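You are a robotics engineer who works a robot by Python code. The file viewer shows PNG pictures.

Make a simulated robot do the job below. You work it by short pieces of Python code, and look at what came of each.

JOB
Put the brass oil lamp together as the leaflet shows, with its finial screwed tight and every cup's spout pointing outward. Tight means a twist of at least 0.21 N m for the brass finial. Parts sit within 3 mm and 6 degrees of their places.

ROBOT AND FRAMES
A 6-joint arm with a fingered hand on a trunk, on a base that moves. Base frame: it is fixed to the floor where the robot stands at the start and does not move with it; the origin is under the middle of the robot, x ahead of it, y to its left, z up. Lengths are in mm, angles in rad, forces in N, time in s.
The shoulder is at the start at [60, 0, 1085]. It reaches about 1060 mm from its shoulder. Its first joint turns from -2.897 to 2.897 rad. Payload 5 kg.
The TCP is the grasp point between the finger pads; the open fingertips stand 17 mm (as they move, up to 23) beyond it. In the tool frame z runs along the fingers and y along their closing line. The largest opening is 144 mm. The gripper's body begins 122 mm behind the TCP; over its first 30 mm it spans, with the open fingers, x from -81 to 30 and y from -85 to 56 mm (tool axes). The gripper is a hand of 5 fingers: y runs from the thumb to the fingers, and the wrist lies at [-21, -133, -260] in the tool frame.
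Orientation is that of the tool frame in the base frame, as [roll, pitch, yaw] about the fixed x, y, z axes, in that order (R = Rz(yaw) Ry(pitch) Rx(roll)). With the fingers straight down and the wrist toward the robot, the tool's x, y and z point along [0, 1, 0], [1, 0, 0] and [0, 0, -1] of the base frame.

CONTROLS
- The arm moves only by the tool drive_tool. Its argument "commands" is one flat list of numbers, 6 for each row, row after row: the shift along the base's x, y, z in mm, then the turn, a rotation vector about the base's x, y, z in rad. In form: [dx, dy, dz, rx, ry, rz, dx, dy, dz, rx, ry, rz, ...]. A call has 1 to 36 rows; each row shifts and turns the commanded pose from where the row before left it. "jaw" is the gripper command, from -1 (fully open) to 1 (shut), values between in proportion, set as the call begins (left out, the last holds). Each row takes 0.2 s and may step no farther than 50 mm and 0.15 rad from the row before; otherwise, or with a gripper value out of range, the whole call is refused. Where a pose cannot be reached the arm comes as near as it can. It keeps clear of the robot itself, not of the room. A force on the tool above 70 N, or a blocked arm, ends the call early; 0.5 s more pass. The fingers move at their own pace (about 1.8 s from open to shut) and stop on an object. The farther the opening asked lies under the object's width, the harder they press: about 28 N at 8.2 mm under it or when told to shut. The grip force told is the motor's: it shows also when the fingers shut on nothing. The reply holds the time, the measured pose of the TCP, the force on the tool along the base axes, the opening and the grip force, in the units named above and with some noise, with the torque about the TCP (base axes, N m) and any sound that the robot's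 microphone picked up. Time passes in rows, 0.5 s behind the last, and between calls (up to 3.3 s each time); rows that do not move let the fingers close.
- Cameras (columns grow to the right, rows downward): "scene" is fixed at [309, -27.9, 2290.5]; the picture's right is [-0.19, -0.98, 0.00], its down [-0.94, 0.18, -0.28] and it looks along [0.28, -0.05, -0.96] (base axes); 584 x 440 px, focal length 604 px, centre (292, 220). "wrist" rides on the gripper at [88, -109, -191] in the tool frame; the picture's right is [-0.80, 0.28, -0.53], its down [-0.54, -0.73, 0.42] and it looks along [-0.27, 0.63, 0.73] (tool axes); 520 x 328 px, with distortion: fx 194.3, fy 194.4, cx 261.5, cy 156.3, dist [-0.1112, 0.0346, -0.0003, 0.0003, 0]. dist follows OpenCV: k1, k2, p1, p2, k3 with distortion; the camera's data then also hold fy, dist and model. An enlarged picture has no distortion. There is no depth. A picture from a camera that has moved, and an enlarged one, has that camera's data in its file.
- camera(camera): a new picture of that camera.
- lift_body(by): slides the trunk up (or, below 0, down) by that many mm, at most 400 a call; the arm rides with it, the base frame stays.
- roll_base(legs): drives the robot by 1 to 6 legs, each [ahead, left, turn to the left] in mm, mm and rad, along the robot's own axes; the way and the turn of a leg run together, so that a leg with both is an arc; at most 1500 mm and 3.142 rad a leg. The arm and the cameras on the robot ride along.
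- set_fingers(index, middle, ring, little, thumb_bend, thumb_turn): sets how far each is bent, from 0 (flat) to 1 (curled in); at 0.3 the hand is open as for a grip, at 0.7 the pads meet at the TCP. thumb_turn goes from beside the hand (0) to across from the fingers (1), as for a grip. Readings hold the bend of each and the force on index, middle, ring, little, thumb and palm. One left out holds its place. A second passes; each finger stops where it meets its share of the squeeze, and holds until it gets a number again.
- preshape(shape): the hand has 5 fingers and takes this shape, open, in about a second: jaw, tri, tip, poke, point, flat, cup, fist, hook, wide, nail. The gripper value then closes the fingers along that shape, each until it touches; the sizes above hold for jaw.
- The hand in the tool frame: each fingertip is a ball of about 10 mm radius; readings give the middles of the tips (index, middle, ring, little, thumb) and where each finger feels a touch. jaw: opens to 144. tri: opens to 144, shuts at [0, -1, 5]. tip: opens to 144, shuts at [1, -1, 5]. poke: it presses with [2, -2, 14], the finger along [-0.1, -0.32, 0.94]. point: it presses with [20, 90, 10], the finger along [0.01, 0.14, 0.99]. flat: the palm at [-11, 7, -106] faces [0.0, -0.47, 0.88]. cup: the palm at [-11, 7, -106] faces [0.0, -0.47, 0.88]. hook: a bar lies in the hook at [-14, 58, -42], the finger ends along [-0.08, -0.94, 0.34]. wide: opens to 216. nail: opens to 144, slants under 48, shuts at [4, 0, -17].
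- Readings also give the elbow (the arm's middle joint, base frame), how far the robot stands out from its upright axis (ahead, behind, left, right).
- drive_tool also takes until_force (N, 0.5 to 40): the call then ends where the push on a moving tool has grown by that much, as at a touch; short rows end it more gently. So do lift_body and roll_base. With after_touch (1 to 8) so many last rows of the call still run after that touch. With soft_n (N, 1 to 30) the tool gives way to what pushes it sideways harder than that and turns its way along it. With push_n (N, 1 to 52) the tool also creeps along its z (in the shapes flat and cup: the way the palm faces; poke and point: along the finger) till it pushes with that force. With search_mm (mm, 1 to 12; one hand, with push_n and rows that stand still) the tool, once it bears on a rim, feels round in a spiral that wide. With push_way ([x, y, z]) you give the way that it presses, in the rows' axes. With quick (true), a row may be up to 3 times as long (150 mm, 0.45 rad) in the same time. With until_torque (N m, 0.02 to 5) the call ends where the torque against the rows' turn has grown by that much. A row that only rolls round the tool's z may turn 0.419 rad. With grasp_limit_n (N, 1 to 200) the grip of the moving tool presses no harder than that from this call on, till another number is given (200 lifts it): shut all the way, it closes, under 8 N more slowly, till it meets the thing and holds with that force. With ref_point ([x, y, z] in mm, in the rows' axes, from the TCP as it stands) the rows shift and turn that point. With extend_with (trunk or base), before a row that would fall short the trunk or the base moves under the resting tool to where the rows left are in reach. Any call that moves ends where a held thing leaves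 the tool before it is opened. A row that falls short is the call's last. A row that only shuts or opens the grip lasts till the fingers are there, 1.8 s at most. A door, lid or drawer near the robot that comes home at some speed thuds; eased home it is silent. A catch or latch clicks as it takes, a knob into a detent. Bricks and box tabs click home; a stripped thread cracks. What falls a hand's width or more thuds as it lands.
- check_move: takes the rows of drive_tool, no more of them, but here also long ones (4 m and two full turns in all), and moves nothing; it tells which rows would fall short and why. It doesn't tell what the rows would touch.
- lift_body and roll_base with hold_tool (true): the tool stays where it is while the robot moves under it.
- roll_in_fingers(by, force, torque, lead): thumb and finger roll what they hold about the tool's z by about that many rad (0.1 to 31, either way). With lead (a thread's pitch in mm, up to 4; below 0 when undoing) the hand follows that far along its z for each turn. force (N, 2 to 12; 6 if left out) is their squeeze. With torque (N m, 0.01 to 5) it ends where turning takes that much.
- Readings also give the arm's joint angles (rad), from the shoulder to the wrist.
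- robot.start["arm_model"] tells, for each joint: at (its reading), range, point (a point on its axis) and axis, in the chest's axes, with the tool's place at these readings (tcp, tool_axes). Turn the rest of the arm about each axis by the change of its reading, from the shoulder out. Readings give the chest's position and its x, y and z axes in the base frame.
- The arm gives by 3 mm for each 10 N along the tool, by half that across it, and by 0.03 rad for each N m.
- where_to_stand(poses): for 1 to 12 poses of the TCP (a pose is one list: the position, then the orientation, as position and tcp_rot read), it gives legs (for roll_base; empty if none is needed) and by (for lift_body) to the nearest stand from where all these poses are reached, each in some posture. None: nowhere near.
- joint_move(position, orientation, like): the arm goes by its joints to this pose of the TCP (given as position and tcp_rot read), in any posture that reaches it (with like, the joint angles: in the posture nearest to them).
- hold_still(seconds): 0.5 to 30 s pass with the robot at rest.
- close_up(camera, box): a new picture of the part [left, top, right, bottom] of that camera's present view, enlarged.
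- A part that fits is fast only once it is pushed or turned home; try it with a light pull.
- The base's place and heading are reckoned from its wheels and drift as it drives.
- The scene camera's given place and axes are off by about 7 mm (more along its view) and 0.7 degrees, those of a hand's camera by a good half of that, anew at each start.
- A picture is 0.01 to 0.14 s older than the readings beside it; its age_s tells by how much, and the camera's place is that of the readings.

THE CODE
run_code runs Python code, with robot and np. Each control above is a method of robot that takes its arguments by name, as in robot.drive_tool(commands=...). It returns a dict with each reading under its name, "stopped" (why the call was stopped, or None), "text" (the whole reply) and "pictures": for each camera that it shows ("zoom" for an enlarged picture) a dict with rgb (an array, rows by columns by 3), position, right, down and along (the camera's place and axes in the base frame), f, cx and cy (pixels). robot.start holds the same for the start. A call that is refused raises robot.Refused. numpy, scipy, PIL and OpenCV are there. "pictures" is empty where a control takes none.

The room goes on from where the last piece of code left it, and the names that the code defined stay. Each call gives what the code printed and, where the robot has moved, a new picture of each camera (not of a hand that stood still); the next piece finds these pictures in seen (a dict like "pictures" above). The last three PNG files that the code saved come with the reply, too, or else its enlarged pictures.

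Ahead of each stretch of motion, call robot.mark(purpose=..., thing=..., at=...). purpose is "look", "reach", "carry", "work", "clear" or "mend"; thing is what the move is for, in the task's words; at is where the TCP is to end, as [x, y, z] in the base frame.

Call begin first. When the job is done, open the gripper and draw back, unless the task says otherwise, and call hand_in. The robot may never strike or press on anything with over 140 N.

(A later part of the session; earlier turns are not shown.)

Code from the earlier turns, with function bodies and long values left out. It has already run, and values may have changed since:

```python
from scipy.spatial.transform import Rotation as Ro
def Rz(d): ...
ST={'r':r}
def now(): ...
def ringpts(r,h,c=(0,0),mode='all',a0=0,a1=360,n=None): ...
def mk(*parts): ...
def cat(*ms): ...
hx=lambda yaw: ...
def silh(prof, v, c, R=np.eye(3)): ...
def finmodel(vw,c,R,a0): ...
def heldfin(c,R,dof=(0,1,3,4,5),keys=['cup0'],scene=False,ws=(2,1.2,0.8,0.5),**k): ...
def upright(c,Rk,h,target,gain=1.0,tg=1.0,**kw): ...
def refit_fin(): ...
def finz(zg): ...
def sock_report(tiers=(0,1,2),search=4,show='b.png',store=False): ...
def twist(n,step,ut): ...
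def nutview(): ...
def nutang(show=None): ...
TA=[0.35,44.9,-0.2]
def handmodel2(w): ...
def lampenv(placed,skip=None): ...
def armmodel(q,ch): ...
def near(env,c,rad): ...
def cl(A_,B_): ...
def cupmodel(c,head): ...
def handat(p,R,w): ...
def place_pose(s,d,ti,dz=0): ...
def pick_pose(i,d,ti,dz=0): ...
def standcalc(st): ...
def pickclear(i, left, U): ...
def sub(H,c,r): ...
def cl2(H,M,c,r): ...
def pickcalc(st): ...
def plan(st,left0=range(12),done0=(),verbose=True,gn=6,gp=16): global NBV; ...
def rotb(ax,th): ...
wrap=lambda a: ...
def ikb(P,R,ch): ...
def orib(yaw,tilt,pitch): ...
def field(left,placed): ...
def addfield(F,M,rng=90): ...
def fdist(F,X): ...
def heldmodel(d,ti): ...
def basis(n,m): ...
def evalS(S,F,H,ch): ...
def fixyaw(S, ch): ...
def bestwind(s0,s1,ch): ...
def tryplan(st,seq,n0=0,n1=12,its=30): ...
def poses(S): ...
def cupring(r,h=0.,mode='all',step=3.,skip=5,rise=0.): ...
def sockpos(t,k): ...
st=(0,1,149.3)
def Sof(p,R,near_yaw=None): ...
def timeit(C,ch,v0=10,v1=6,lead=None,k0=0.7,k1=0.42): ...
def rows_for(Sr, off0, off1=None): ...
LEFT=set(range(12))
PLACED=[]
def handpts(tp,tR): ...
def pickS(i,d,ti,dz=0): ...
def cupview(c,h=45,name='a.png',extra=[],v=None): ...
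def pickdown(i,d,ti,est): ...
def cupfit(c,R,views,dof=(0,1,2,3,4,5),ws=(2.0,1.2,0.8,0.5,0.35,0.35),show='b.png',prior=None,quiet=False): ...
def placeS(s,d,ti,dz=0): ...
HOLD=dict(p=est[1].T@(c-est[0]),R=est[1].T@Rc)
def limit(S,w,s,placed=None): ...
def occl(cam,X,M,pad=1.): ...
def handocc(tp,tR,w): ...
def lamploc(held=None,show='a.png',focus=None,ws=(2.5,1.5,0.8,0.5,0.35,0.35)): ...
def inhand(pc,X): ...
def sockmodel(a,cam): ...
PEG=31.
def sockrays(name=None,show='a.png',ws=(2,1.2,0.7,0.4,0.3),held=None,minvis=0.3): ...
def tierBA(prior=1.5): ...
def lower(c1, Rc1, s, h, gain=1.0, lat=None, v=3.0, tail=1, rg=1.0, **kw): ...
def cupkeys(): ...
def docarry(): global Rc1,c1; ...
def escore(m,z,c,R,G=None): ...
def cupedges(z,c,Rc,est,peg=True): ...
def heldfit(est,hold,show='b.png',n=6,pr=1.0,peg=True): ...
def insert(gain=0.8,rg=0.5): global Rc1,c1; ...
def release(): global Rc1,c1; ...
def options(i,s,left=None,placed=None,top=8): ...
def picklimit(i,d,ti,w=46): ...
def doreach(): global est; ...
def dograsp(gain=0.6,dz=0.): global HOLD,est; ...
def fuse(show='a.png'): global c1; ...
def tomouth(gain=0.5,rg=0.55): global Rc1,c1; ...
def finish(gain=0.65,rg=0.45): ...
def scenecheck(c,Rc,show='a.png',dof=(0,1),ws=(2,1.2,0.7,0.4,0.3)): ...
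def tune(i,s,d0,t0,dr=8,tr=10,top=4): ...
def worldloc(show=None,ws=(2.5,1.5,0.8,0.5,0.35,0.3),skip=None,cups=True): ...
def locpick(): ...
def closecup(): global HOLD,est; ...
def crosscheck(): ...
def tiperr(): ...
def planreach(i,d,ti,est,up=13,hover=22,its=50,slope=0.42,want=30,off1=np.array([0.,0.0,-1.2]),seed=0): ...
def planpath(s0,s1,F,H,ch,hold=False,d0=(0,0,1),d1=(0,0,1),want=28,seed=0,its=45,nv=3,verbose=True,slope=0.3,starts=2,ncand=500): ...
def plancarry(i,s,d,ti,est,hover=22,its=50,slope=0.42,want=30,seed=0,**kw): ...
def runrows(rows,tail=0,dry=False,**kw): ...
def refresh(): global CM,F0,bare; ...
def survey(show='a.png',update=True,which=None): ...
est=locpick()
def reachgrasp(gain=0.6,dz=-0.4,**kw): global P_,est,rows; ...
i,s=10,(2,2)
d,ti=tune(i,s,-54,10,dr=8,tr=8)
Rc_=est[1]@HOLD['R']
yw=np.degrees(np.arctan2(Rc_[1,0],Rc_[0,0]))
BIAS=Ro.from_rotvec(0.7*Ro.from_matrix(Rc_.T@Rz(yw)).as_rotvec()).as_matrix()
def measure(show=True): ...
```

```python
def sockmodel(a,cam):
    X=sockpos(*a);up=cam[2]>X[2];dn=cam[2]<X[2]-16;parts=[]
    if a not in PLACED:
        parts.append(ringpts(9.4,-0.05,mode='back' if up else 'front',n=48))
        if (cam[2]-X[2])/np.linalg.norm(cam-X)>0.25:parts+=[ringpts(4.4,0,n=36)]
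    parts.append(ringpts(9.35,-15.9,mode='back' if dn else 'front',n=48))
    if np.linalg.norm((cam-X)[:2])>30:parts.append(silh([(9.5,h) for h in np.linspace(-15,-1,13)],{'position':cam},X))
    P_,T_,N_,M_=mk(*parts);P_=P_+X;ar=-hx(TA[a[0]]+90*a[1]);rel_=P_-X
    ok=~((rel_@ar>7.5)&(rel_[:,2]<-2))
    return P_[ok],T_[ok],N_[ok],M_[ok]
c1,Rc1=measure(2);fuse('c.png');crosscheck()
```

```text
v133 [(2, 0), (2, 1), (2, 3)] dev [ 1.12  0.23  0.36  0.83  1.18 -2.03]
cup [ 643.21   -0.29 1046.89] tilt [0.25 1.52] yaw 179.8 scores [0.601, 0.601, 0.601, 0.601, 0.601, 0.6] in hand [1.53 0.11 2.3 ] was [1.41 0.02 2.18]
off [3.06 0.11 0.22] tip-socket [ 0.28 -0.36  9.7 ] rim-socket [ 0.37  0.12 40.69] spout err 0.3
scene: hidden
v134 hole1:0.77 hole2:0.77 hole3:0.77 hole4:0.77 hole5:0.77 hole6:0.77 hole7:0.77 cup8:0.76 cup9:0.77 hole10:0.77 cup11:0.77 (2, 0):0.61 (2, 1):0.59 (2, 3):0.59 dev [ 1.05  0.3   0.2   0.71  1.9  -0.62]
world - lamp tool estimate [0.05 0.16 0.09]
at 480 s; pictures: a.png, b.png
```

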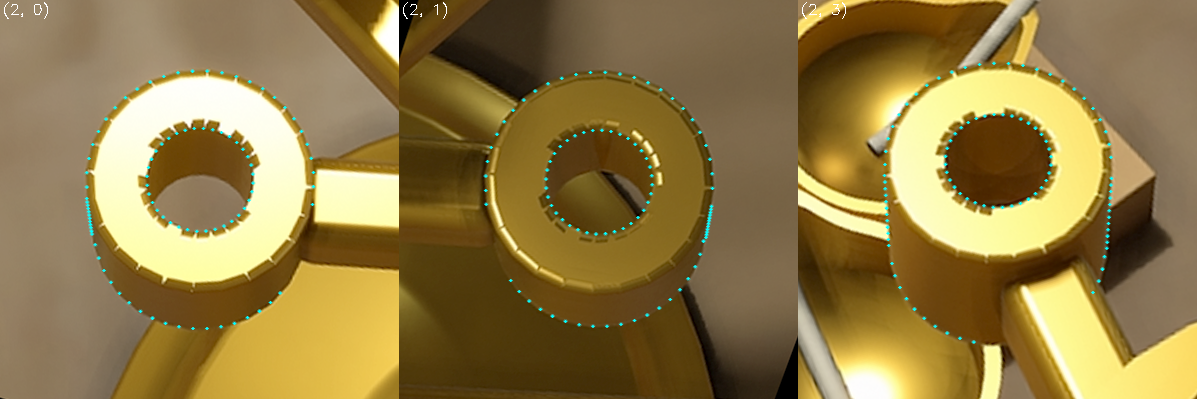

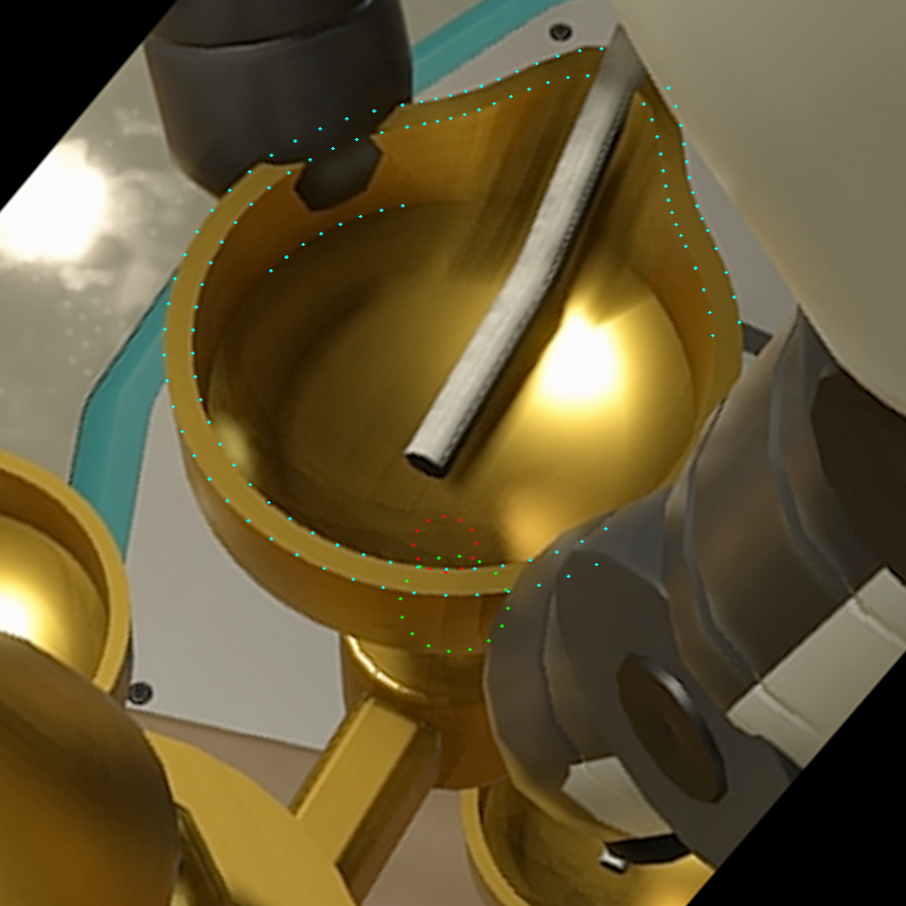

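```python
tomouth(0.4)
if not ST['r']['stopped'] and tiperr()<1.4 and finish():
    BIAS=np.eye(3);seq=plan(st,LEFT,PLACED)
    tune(9,(2,0),58,-22);tune(11,(2,1),-85,-5,dr=12);tune(11,(2,0),80,-35,dr=12)
```

```text
t 481.4 pos [644.0, 2.2, 1042.1] F [0.0, 0.5, -0.8] T [0.02, -0.01, 0.03] w 33.6 grip 12.0 ff 10.6 10.8 tips [0.6, 28.6, 6.0] [-0.1, -28.5, 4.1] stopped None
   ['touch: [[-0.1, 21.2, 5.5], -, -, -, [0.2, -19.6, 4.1]]', "joints allow a turn about the tool's z of: [1.396, -1.222]"]
v135 [(2, 0), (2, 1), (2, 3)] dev [ 0.56  0.18 -0.62  0.08  0.2  -1.19]
cup [ 642.78    0.06 1040.07] tilt [-0.31  0.55] yaw 178.2 scores [0.603, 0.603, 0.603, 0.603, 0.603, 0.603] in hand [1.46 0.43 2.27] was [1.47 0.07 2.24]
off [ 2.36  0.76 -0.03] tip-socket [0.17 0.51 2.87] rim-socket [-0.06  0.46 33.87] spout err -1.2
scene: hidden
t 483.4 pos [643.2, 0.8, 1025.1] F [0.0, -0.2, 0.1] T [0.02, 0.01, 0.01] w 34.5 grip 11.7 ff 10.9 10.8 tips [0.6, 28.6, 6.0] [-1.6, -27.8, 3.9] stopped stopped in row 6: the force on the tool changed by as much as was asked; the commanded pose now lies on the row's line, as far along as the tool got
   ['touch: [[0.2, 21.5, 5.2], -, -, -, [-1.1, -19.3, 3.8]]', "joints allow a turn about the tool's z of: [1.396, -1.222]", "stopped in row 6: the force on the tool changed by as much as was asked; the commanded pose now lies on the row's line, as far along as the tool got"]
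v136 [(2, 0), (2, 1), (2, 3)] dev [ 0.11 -0.57  0.33  0.91  0.89 -0.65]
cup [ 642.66   -0.88 1023.98] tilt [-0.18  0.05] yaw 179.9 scores [0.589, 0.589, 0.589, 0.588, 0.588, 0.588] in hand [0.96 0.63 2.1 ] was [1.47 0.25 2.25]
off [ 1.15  0.43 -0.83] tip-socket [ -0.04  -0.16 -13.22] rim-socket [-0.19 -0.48 17.78] spout err 0.5
t 485.1 pos [642.7, 0.8, 1024.6] F [0.4, 0.0, -0.3] T [-0.03, 0.0, 0.04] w 45.4 grip 0.2 ff 0.0 0.1 tips [-0.3, 34.5, 6.2] [-0.5, -34.2, 3.8] stopped None
   ['mean force: [0.3, -0.26, 0.31]', "joints allow a turn about the tool's z of: [1.396, -1.222]"]
v137 [(2, 0), (2, 1), (2, 3)] dev [-0.43 -0.89  0.9  -0.84  1.77  0.67]
cup [ 642.16   -0.95 1023.61] tilt [0.1  0.27] yaw -179.9 scores [0.655, 0.655, 0.655, 0.655, 0.655, 0.655] in hand [1.04 0.71 1.93] was [1.21 0.44 2.18]
off [ 1.16  0.4  -0.78] tip-socket [ -0.69  -0.35 -13.59] rim-socket [-0.69 -0.54 17.41] spout err 0.7
(0, 1, 149.3) cost 1.94
  cup 9 (2, 0) d 60 tilt -20 nb 5 kc 73 pc 12 m 0.54 0.70 [ 0.68  0.91  1.6  -0.1   1.58  2.46] [-0.36  0.34  1.87 -1.19  1.51  1.22]
  cup 8 (2, 3) d 80 tilt -40 nb 30 kc 31 pc 23 m 0.59 0.41 [0.85 0.82 1.98 0.44 1.36 2.14] [ 0.27  0.64  1.51 -0.73  2.45  1.5 ]
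  cup 11 (2, 1) d -80 tilt -10 nb 30 kc 22 pc 18 m 0.62 0.42 [ 0.4   0.73  1.95 -1.47  0.82  1.92] [-0.06  0.45  1.67 -0.38  2.02  2.58]
9 (2, 0) [(1.045, 60, -25, 5.9, 60.2, 14.2, 0.65, 0.77), (1.036, 60, -22, 5.9, 56.0, 13.6, 0.58, 0.72), (1.031, 58, -22, 6.9, 55.9, 13.5, 0.6, 0.7), (1.002, 58, -25, 6.5, 60.2, 13.1, 0.67, 0.75)]
11 (2, 1) [(1.572, -94, -12, 43.7, 29.9, 20.9, 0.53, 0.64), (1.54, -94, -8, 43.8, 29.2, 22.1, 0.49, 0.59), (1.538, -97, -8, 43.7, 30.8, 20.4, 0.47, 0.63), (1.506, -91, -15, 44.1, 28.6, 21.5, 0.59, 0.66)]
11 (2, 0) [(1.765, 89, -38, 46.1, 33.7, 26.6, 0.7, 0.53), (1.697, 92, -38, 44.6, 35.1, 25.8, 0.68, 0.49), (1.697, 86, -38, 47.6, 32.3, 27.4, 0.73, 0.58), (1.69, 86, -42, 47.6, 32.6, 28.7, 0.8, 0.48)]
at 485 s; pictures: scene, wrist, b.png
```

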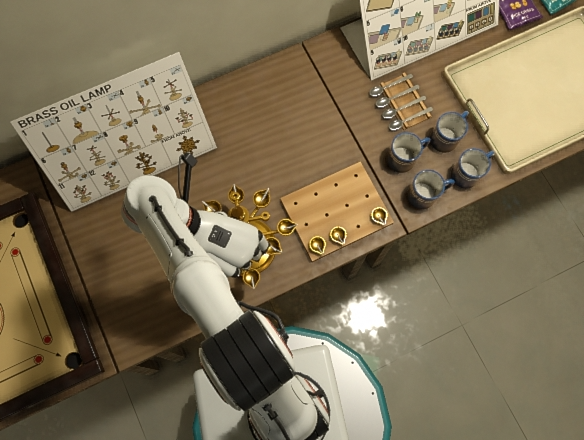

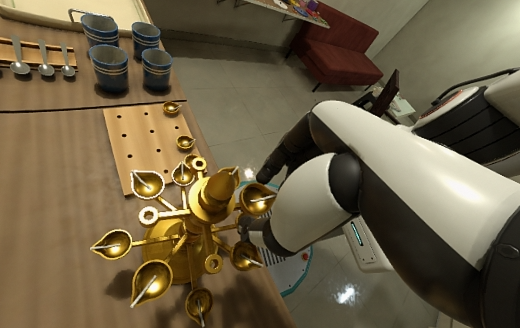

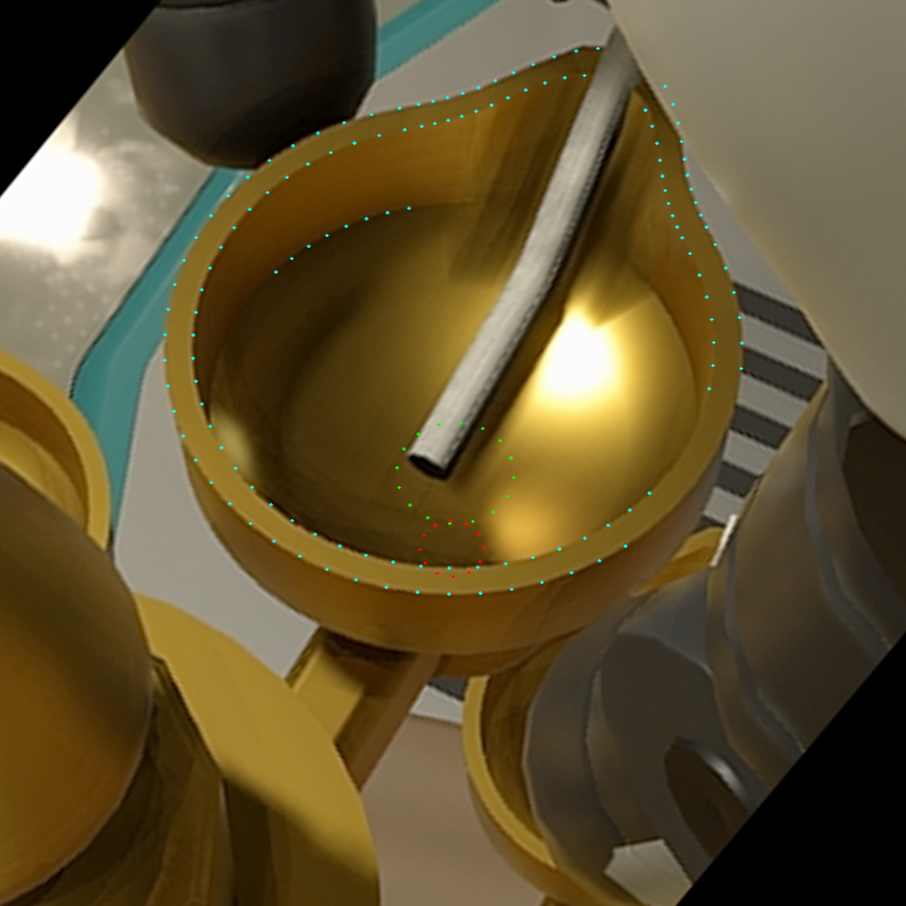

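```python
N=9;i,s,d,ti=9,(2,0),60,-25
rows,P_=planreach(i,d,ti,ST['est']);print(ST['ok'],np.round(ST['Sr'][::3]))
if ST['ok']:reachgrasp()
```

```text
J 18.3 rows 15.4 viol 0.2 minmarg 0.47 zmax 1074
clear [3, 3, 8, 18, 33, 31, 31, 35, 31, 35, 35, 35, 35, 35, 35, 35, 33, 25, 20, 16, 13] margin 0.46 dq 0.10
20 rows every row is in reach
True [[ 642.   -0. 1020. -125.    7.]
 [ 631.   -7. 1055. -126.    6.]
 [ 621.  -69. 1057. -148.   -0.]
 [ 644. -125.  993. -170.   -8.]
 [ 658. -173.  919. -192.  -16.]
 [ 670. -217.  856. -214.  -22.]
 [ 676. -236.  825. -224.  -25.]]
t 490.3 pos [677.2, -238.9, 818.4] F [0.7, 0.7, -0.7] T [0.01, 0.0, -0.02] w 45.5 grip 0.0 ff 0.1 0.0 tips [-0.3, 34.5, 6.2] [-0.5, -34.2, 3.8] stopped None
   ["joints allow a turn about the tool's z of: [1.222, -2.094]"]
arrival err [1.28 1.42 1.24]
(0, 0) cup  d [ 0.   -0.75] ang -0.16 r 105.0 spout 1.6 vis 0.92 sc 0.76
(0, 1) cup  d [-0.29 -0.3 ] ang 0.41 r 104.7 spout -0.2 vis 1.00 sc 0.76
(0, 2) cup  d [0.6  0.15] ang 0.17 r 104.4 spout 1.3 vis 1.00 sc 0.76
(0, 3) cup  d [-0.1   0.53] ang 0.20 r 104.5 spout 0.7 vis 1.00 sc 0.77
(1, 0) cup  d [-0.72 -0.26] ang 45.50 r 81.3 spout 44.0 vis 1.00 sc 0.76
(1, 1) cup  d [ 0.42 -0.37] ang 45.24 r 81.4 spout 46.0 vis 1.00 sc 0.72
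(1, 2) cup  d [ 0.06 -0.57] ang 45.57 r 82.4 spout 45.6 vis 1.00 sc 0.76
(1, 3) cup  d [ 0.19 -0.52] ang 45.10 r 82.5 spout 45.5 vis 1.00 sc 0.77
(2, 0) hole d [-0.06  0.07] ang -0.47 r 57.9  vis 1.00 sc 0.68
(2, 1) hole d [-0.2   0.05] ang -0.34 r 58.0  vis 1.00 sc 0.76
(2, 2) cup  d [-0.38 -0.34] ang -0.20 r 58.4 spout 0.2 vis 1.00 sc 0.73
(2, 3) hole d [0.13 0.06] ang -0.41 r 57.9  vis 1.00 sc 0.74
TA [ 0.15 45.35 -0.39]
v138 hole1:0.77 hole2:0.77 hole6:0.77 cup9:0.66 hole10:0.67 cup11:0.77 dev [-0.14  0.57  0.19  0.71 -0.77 -1.94]
off [ 0.62  0.79 -1.32] S-pick [ 0.67  0.66 23.37  0.15 -0.29]
t 492.3 pos [675.8, -239.3, 794.4] F [-0.3, 0.0, -0.6] T [0.0, -0.03, 0.0] w 45.7 grip 0.1 ff 0.0 0.5 tips [-0.3, 34.5, 6.2] [-0.5, -34.2, 3.8] stopped stopped in row 7: the force on the tool changed by as much as was asked; the commanded pose now lies on the row's line, as far along as the tool got
   ['touch: [-, -, -, -, [5.2, -38.6, 16.4]]', "joints allow a turn about the tool's z of: [1.222, -2.094]", "stopped in row 7: the force on the tool changed by as much as was asked; the commanded pose now lies on the row's line, as far along as the tool got"]
   err [-1.   -0.02 -0.24] [-3.05  3.79 -5.36] q [ 0.71  0.91  1.62 -0.05  1.58  2.37]
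v139 hole1:0.77 hole6:0.77 hole10:0.60 cup11:0.77 (0, 0):0.50 dev [ 0.52 -0.39  1.5  -0.15 -0.26  1.05]
at [ 0.1   1.25 -0.29 -0.4   0.2 ]
t 494.3 pos [675.7, -239.3, 794.3] F [0.5, -0.4, -0.4] T [-0.03, -0.01, 0.01] w 35.4 grip 11.9 ff 10.5 11.0 tips [-0.1, 26.3, 5.5] [0.1, -29.3, 4.7] stopped None
   ['mean force: [0.0, -0.12, 0.41]', 'touch: [[-1.0, 19.5, 4.8], -, -, -, [1.3, -21.9, 4.4]]', "joints allow a turn about the tool's z of: [1.222, -2.094]"]
v140 hole1:0.77 hole6:0.77 hole10:0.64 cup11:0.77 (0, 0):0.50 dev [ 0.43 -0.21  1.43  0.5   0.32  1.48]
cup [ 676.95 -238.75  794.88] tilt [ 0.02 -0.33] yaw -167.4 scores [0.618, 0.618, 0.618, 0.58, 0.574, 0.574] in hand [-0.31 -0.52  1.44] was [-0.34 -1.    1.7 ]
moved [-0.43  0.25  0.24]
J 25.7 rows 22.9 viol 0.1 minmarg 0.64 zmax 1057
clear [-14, -9, 0, 15, 27, 32, 35, 35, 35, 33, 35, 35, 35, 35, 35, 32, 31, 34, 32, 35, 35, 32, 32, 29, 23, 18, 13, 9, 4] margin 0.63 dq 0.09
28 rows every row is in reach
True [[ 677. -238.  791.  134.  -25.]
 [ 678. -235.  820.  136.  -25.]
 [ 687. -211.  858.  159.  -25.]
 [ 698. -186.  898.  182.  -25.]
 [ 712. -161.  940.  206.  -25.]
 [ 727. -133.  978.  230.  -25.]
 [ 747. -101. 1015.  254.  -25.]
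 [ 773.  -58. 1047.  277.  -25.]
 [ 770.  -17. 1056.  295.  -25.]
 [ 759.   -3. 1047.  301.  -25.]]
at 494 s; pictures: scene, wrist, a.png, b.png
```

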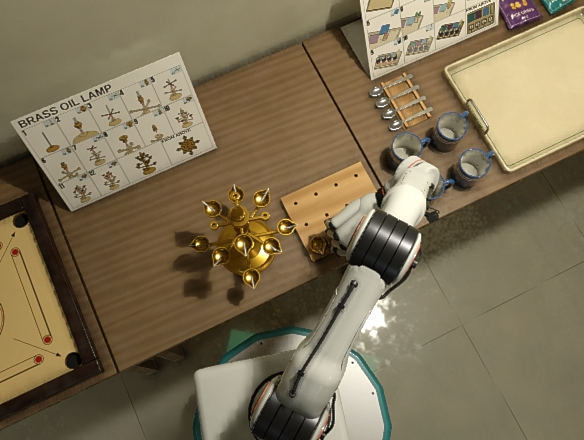

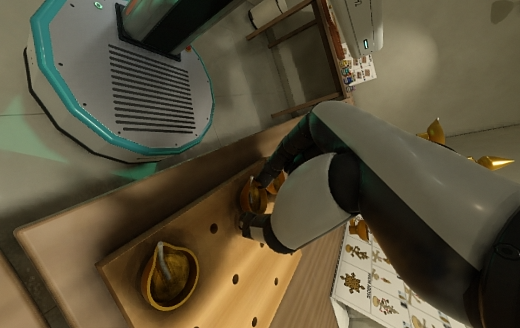

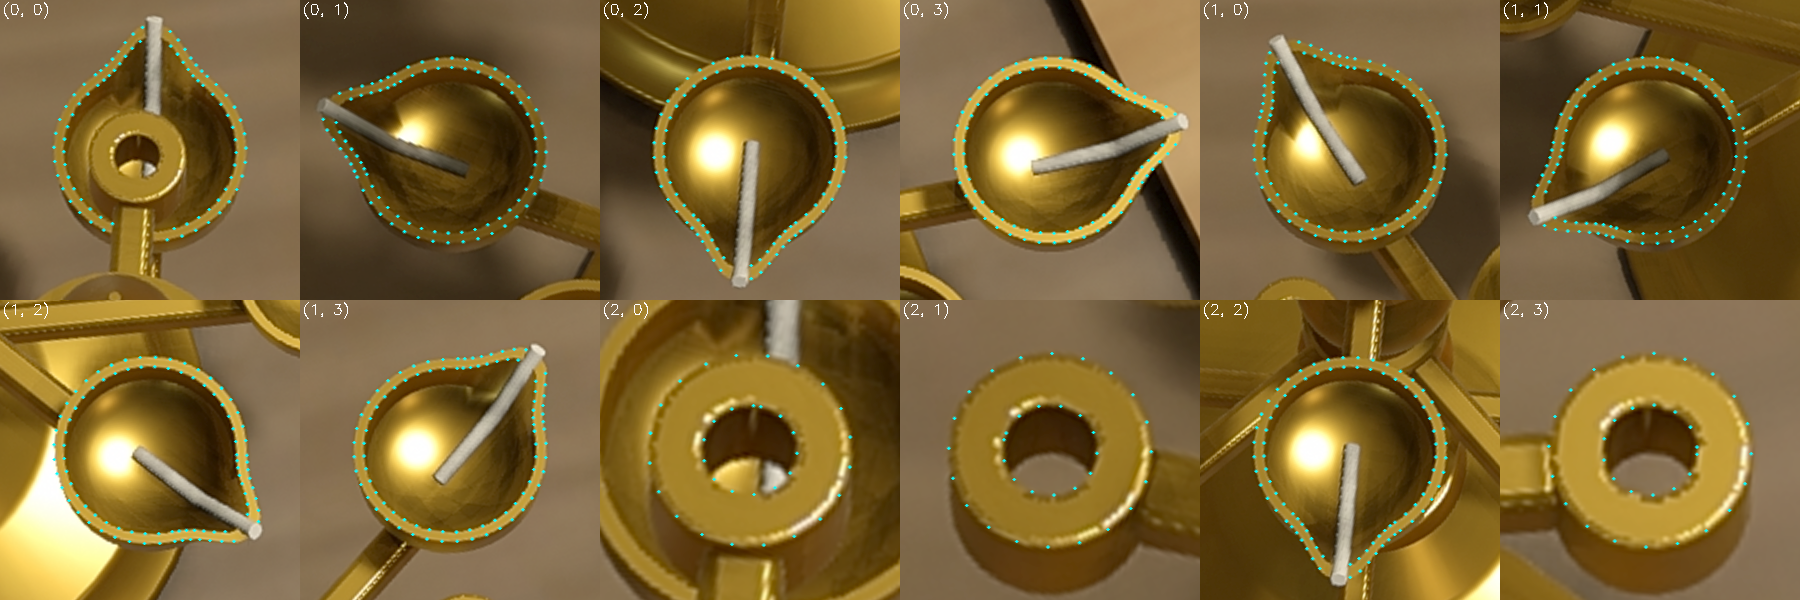

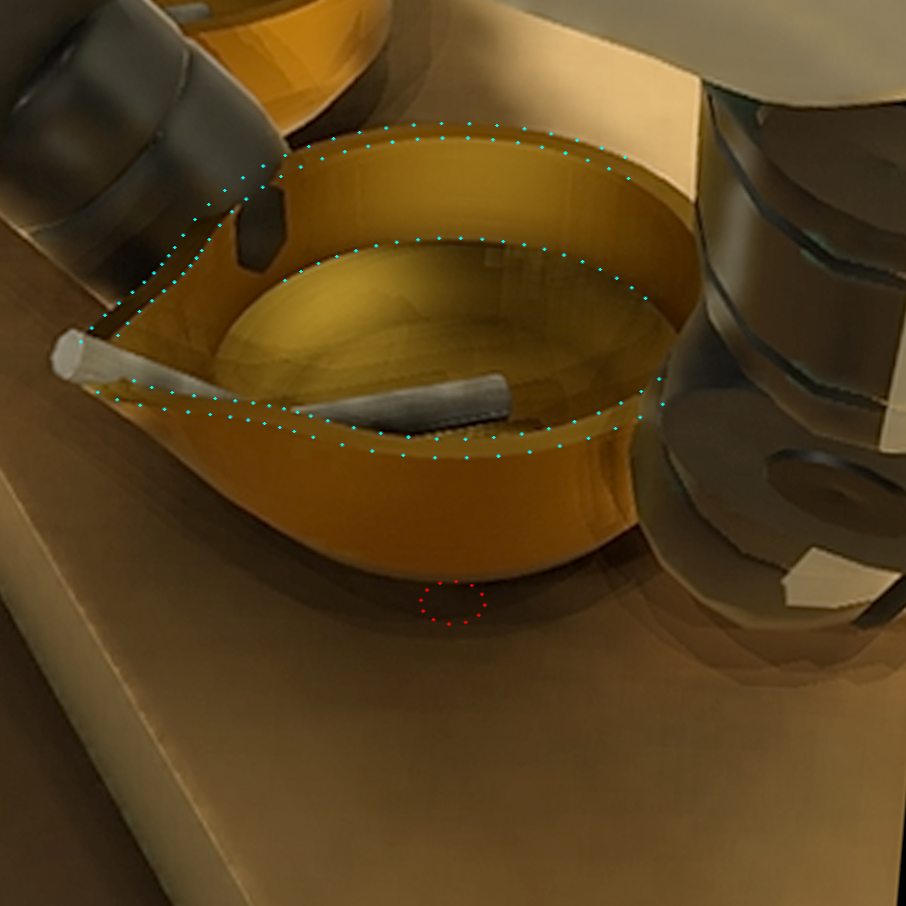

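```python
if ST['ok']:docarry();fuse('c.png');crosscheck()
```

```text
t 501.0 pos [760.2, -1.5, 1046.7] F [0.7, 0.0, -0.4] T [0.04, 0.01, 0.0] w 35.6 grip 11.8 ff 10.4 10.5 tips [1.2, 25.5, 5.4] [0.1, -29.3, 4.7] stopped None
   ['mean force: [-0.12, 0.12, -0.47]', 'touch: [[0.5, 18.7, 5.2], -, -, -, [0.7, -21.1, 3.2]]', "joints allow a turn about the tool's z of: [1.222, -3.142]"]
arrival err [0.62 0.09 1.09] [ 217.   -26.3 1166.2]
v141 [(0, 0), (0, 1), (1, 1), (1, 3), (2, 0), (2, 1), (2, 2)] dev [-0.13 -0.08 -0.28  0.69  1.22  0.66]
cup [ 757.77   -1.57 1044.85] tilt [0.13 0.1 ] yaw 0.2 scores [0.652, 0.652, 0.652, 0.651, 0.651, 0.598] in hand [ 0.14 -0.84  1.69] was [-0.31 -0.52  1.44]
off [1.51 0.46 0.24] tip-socket [-1.14 -0.28  7.65] rim-socket [-1.07 -0.23 38.65] spout err 0.6
scene - wrist [0.15 0.49 0.  ] visible 0.49 score 0.56
fused tip-socket [-0.98  0.12  7.65]
v142 hole0:0.77 hole1:0.77 hole2:0.77 hole3:0.77 hole4:0.70 hole5:0.67 hole6:0.77 hole7:0.77 hole10:0.77 (1, 1):0.51 (1, 3):0.45 (2, 0):0.59 (2, 1):0.68 (2, 2):0.38 dev [-0.38  0.24 -0.3   1.63  2.21  0.99]
world - lamp tool estimate [-0.09  0.02 -0.06]
at 501 s; pictures: scene, wrist, a.png, b.png, c.png
```

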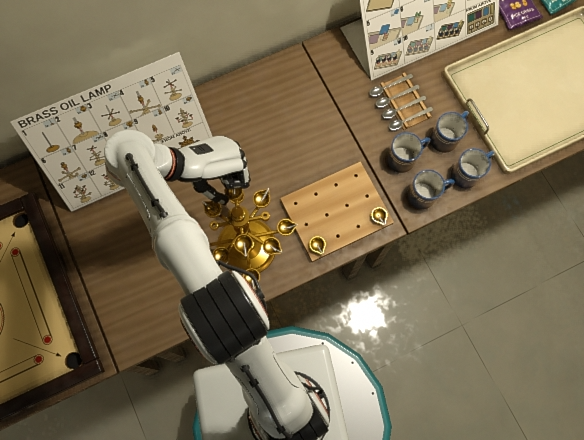

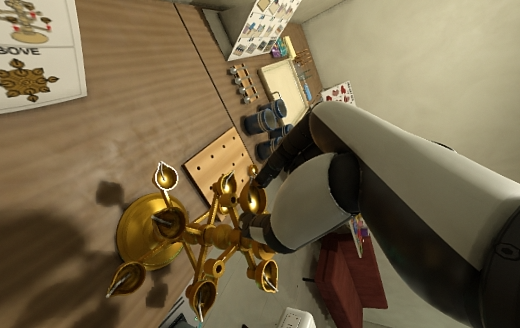

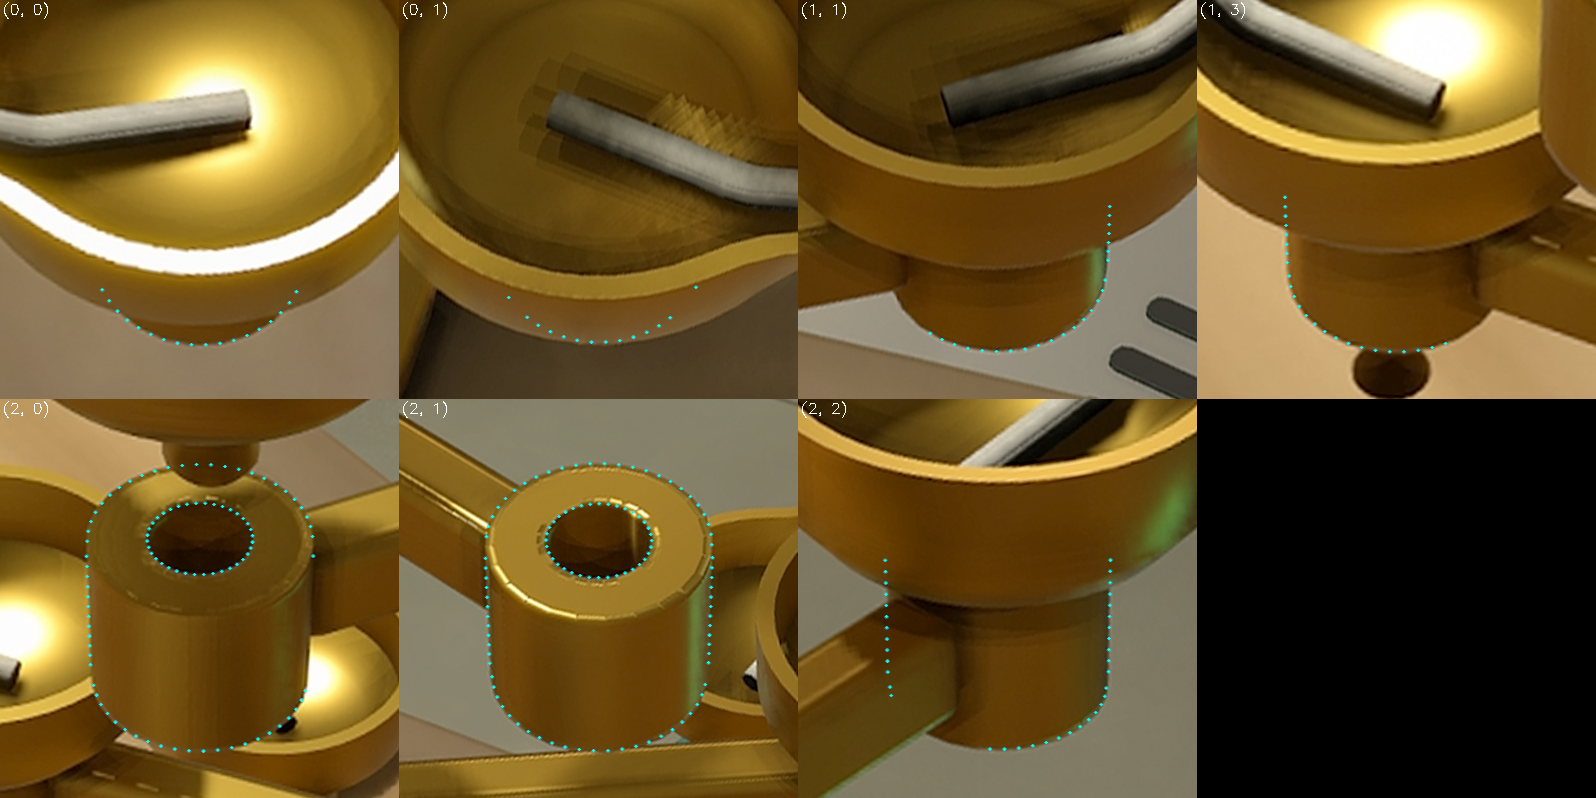

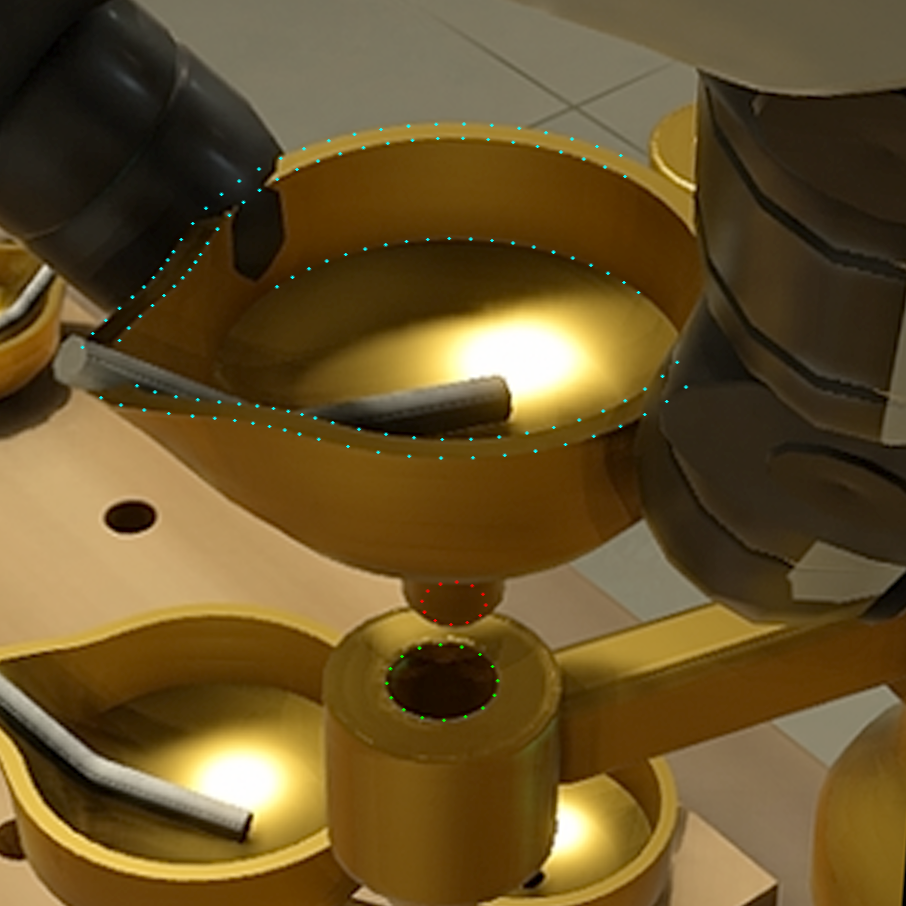

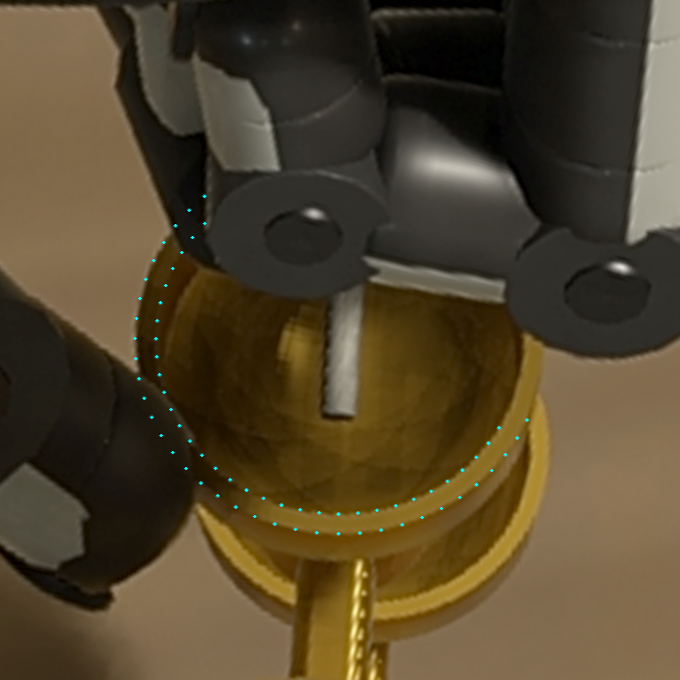

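```python
tomouth(0.6)
if not ST['r']['stopped'] and tiperr()<1.4 and finish():
    N=10;i,s=11,(2,1);d,ti=tune(i,s,-92,-10,dr=8,tr=9)
    rows,P_=planreach(i,d,ti,ST['est']);print(ST['ok'],np.round(ST['Sr'][::3]))
```

```text
t 502.1 pos [759.5, -2.4, 1040.1] F [-0.3, 0.3, 0.5] T [-0.02, 0.04, 0.03] w 35.6 grip 12.7 ff 10.3 10.5 tips [1.2, 25.5, 5.4] [0.1, -29.3, 4.7] stopped None
   ['touch: [[-0.5, 18.0, 4.9], -, -, -, [0.8, -20.9, 2.9]]', "joints allow a turn about the tool's z of: [1.222, -3.142]"]
v143 [(0, 0), (0, 1), (1, 1), (1, 3), (2, 0), (2, 1), (2, 2)] dev [-0.03 -0.05 -0.31 -1.7   0.05  3.68]
cup [ 758.38   -2.63 1039.92] tilt [-0.29  0.27] yaw 0.1 scores [0.657, 0.657, 0.656, 0.656, 0.601, 0.597] in hand [ 0.19 -0.79  1.63] was [-0.09 -0.68  1.57]
off [ 0.3   0.62 -1.4 ] tip-socket [-0.3  -1.43  2.72] rim-socket [-0.46 -1.28 33.72] spout err 0.5
scene - wrist [-0.01  0.35  0.  ] visible 0.48 score 0.56
fused tip-socket [-0.25 -1.16  2.72]
t 503.6 pos [761.2, -2.2, 1022.9] F [0.6, 0.4, 2.0] T [0.0, 0.04, 0.01] w 35.9 grip 12.4 ff 10.4 10.7 tips [1.2, 25.5, 5.4] [0.1, -29.3, 4.7] stopped None
   ['touch: [[0.2, 18.6, 5.1], -, -, -, [1.4, -21.4, 3.5]]', "joints allow a turn about the tool's z of: [1.222, -3.142]"]
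v144 [(0, 0), (0, 1), (1, 1), (1, 3), (2, 0), (2, 1), (2, 2)] dev [ 0.05  1.11 -0.24  4.31 -1.31  0.18]
cup [ 758.53   -2.31 1024.71] tilt [-0.17  0.39] yaw 0.3 scores [0.66, 0.66, 0.66, 0.613, 0.612, 0.611] in hand [ 0.16 -0.83  1.64] was [ 0.05 -0.73  1.6 ]
off [ 1.79  0.51 -3.38] tip-socket [ -0.21  -1.17 -12.49] rim-socket [-0.31 -0.96 18.51] spout err 0.7
t 505.3 pos [761.1, -2.1, 1022.8] F [0.2, -0.1, -0.6] T [-0.01, 0.0, 0.05] w 46.8 grip 0.0 ff 0.0 0.0 tips [0.1, 34.1, 6.2] [0.2, -34.0, 3.7] stopped None
   ['mean force: [-0.04, -0.25, 0.55]', "joints allow a turn about the tool's z of: [1.222, -3.142]"]
v145 [(0, 0), (0, 1), (1, 1), (1, 3), (2, 0), (2, 1), (2, 2)] dev [-0.75  0.68 -0.05  3.19 -0.36  0.24]
cup [ 758.63   -2.22 1024.52] tilt [-0.    0.18] yaw 0.2 scores [0.679, 0.679, 0.679, 0.679, 0.668, 0.623] in hand [-0.2 -0.8  1.3] was [ 0.1  -0.78  1.62]
off [ 1.45  0.41 -2.83] tip-socket [ -0.21  -0.97 -12.68] rim-socket [-0.21 -0.88 18.32] spout err 0.6
11 (2, 1) [(1.577, -96, -7, 102.3, 30.0, 21.5, 0.46, 0.59), (1.555, -94, -10, 102.3, 29.5, 21.5, 0.51, 0.62), (1.542, -92, -16, 102.4, 29.3, 20.5, 0.6, 0.69), (1.538, -94, -13, 102.2, 30.1, 20.4, 0.55, 0.67)]
J 14.7 rows 11.4 viol 0.1 minmarg 0.40 zmax 1070
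clear [1, 2, 7, 16, 31, 35, 35, 35, 35, 35, 35, 35, 35, 34, 24, 19, 17, 13] margin 0.40 dq 0.13
17 rows every row is in reach
True [[ 758.   -3. 1021.  -59.  -25.]
 [ 765.  -12. 1055.  -59.  -24.]
 [ 771. -118. 1028.  -64.  -17.]
 [ 739. -210.  937.  -68.  -13.]
 [ 717. -306.  856.  -68.   -9.]
 [ 708. -350.  823.  -69.   -7.]]
at 505 s; pictures: scene, wrist, a.png, b.png
```

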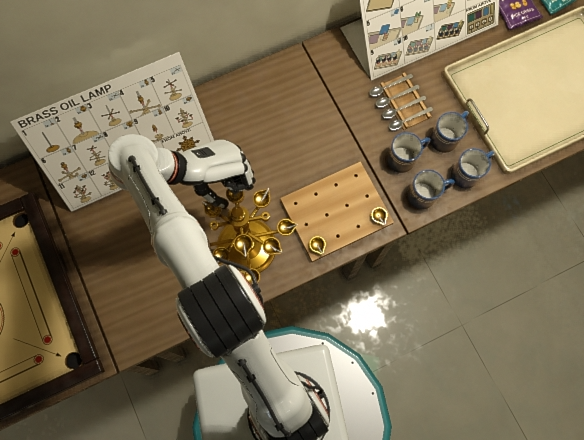

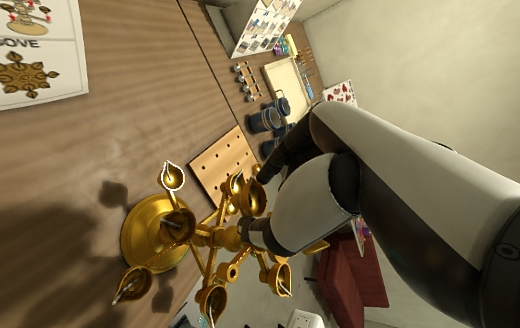

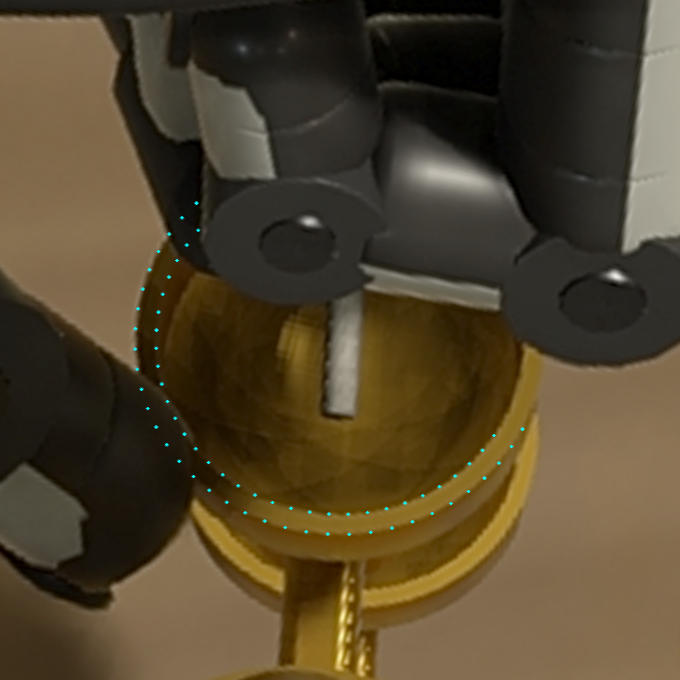

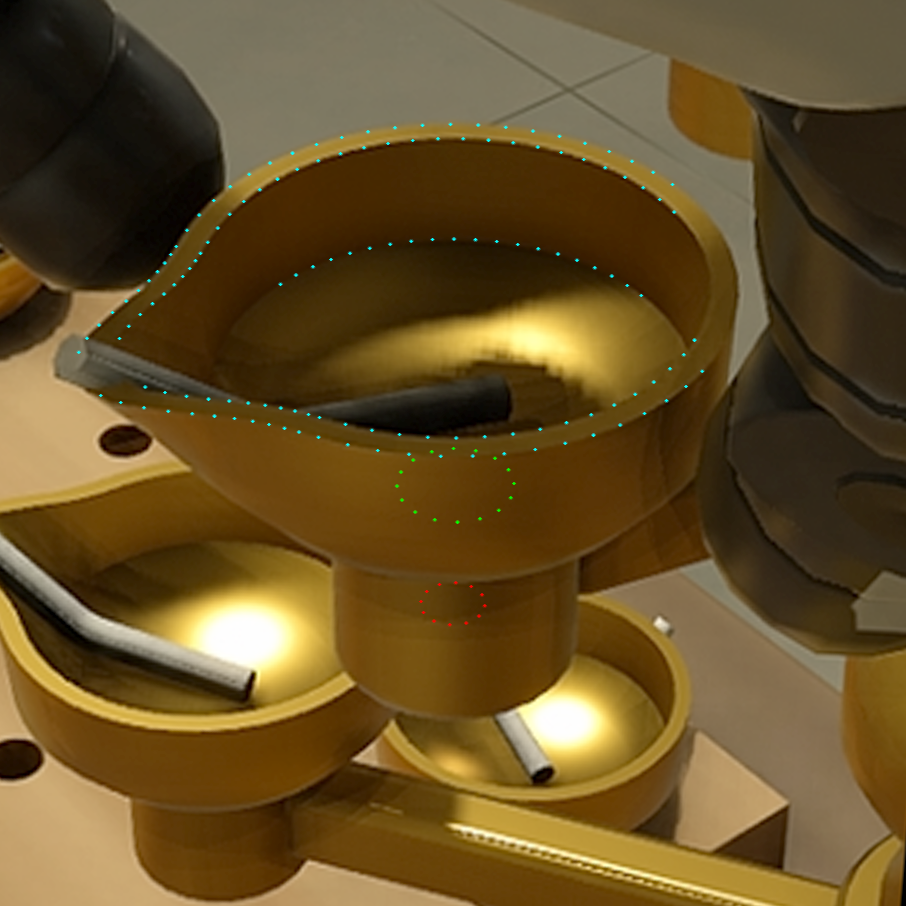

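```python
if ST['ok']:reachgrasp(dz=0.)
```

```text
t 509.3 pos [707.0, -355.2, 819.8] F [0.1, -0.4, 0.0] T [0.01, 0.03, 0.01] w 46.8 grip 0.1 ff 0.0 0.0 tips [0.1, 34.1, 6.2] [0.2, -34.0, 3.7] stopped None
   ["joints allow a turn about the tool's z of: [2.967, -0.524]"]
arrival err [-0.66  0.01  2.26]
(0, 0) cup  d [ 2.65 -2.24] ang -0.95 r 107.7 spout 3.3 vis 0.60 sc 0.57
(0, 1) cup  d [-0.28 -0.29] ang 0.40 r 104.7 spout -0.2 vis 1.00 sc 0.76
(0, 2) cup  d [0.58 0.14] ang 0.17 r 104.4 spout 1.3 vis 1.00 sc 0.76
(0, 3) cup  d [-0.08  0.53] ang 0.21 r 104.5 spout 0.7 vis 1.00 sc 0.77
(1, 0) cup  d [-0.62 -0.33] ang 45.50 r 81.3 spout 44.0 vis 1.00 sc 0.76
(1, 1) cup  d [ 0.55 -0.27] ang 45.21 r 81.4 spout 45.9 vis 1.00 sc 0.73
(1, 2) cup  d [-0.04 -0.53] ang 45.59 r 82.4 spout 45.5 vis 1.00 sc 0.76
(1, 3) cup  d [ 0.1  -0.61] ang 45.10 r 82.5 spout 45.8 vis 1.00 sc 0.77
(2, 0) cup  d [-0.02 -1.05] ang -1.43 r 58.0 spout -0.1 vis 1.00 sc 0.77
(2, 1) hole d [ 0.51 -0.02] ang -0.90 r 58.0  vis 1.00 sc 0.75
(2, 2) cup  d [-0.31  0.24] ang -0.63 r 58.3 spout -0.3 vis 1.00 sc 0.74
(2, 3) hole d [-0.5  -0.02] ang -0.89 r 58.0  vis 1.00 sc 0.74
TA [-0.04 45.35 -0.91]
v146 hole1:0.77 hole2:0.77 hole3:0.77 hole5:0.77 hole6:0.77 hole7:0.77 hole9:0.58 hole10:0.70 dev [ 1.37 -0.05  1.4   1.78  0.62  0.72]
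off [ 0.57  1.   -0.3 ] S-pick [-1.23 -0.98 23.37 -0.2   0.04]
t 511.4 pos [707.6, -354.4, 795.5] F [0.1, -0.1, -0.4] T [-0.06, 0.01, -0.05] w 47.0 grip 0.0 ff 0.0 0.1 tips [0.1, 34.1, 6.2] [0.2, -34.0, 3.7] stopped None
   ["joints allow a turn about the tool's z of: [2.967, -0.524]"]
   err [-0.14  0.2  -0.93] [ 0.19 -0.55 -4.18] q [ 0.46  0.66  2.1  -1.87  0.61  2.17]
v147 hole1:0.77 hole2:0.77 hole3:0.77 hole5:0.77 hole6:0.77 hole7:0.77 hole9:0.73 hole10:0.73 dev [ 0.7   1.31  0.2   0.54  0.3  -0.49]
at [-1.57 -1.36 -0.88 -0.19 -0.03]
t 513.4 pos [707.6, -354.4, 795.5] F [-1.0, -0.2, -0.3] T [0.0, 0.0, 0.01] w 34.1 grip 12.5 ff 10.4 10.6 tips [1.5, 27.0, 6.0] [0.5, -28.4, 4.5] stopped None
   ['mean force: [0.11, -0.02, -0.11]', 'touch: [[1.2, 20.6, 5.3], -, -, -, [-1.1, -19.6, 4.6]]', "joints allow a turn about the tool's z of: [2.967, -0.524]"]
v148 hole1:0.77 hole2:0.77 hole3:0.77 hole5:0.77 hole6:0.77 hole7:0.77 hole9:0.74 hole10:0.75 dev [ 0.7   1.43  0.04  0.86 -0.13  0.25]
cup [ 707.59 -355.64  794.78] tilt [-0.08  0.24] yaw -164.3 scores [0.557, 0.557, 0.557, 0.556, 0.556, 0.465] in hand [ 1.68 -0.15  0.78] was [ 1.48 -0.6   0.92]
moved [ 0.35 -0.35  0.13]
J 22.2 rows 17.9 viol 0.0 minmarg 0.36 zmax 1089
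clear [-14, -10, -2, 12, 28, 35, 35, 35, 35, 35, 35, 35, 35, 35, 31, 34, 31, 32, 32, 25, 20, 14, 8, 4] margin 0.36 dq 0.16
23 rows every row is in reach
True [[ 706. -356.  791.  290.   -7.]
 [ 705. -353.  817.  289.   -7.]
 [ 676. -276.  874.  272.   -7.]
 [ 643. -196.  946.  252.   -7.]
 [ 615. -118. 1020.  232.   -7.]
 [ 606.  -24. 1080.  211.   -7.]
 [ 663.   54. 1074.  192.   -7.]
 [ 697.   59. 1052.  185.   -7.]]
at 513 s; pictures: scene, wrist, a.png, b.png
```

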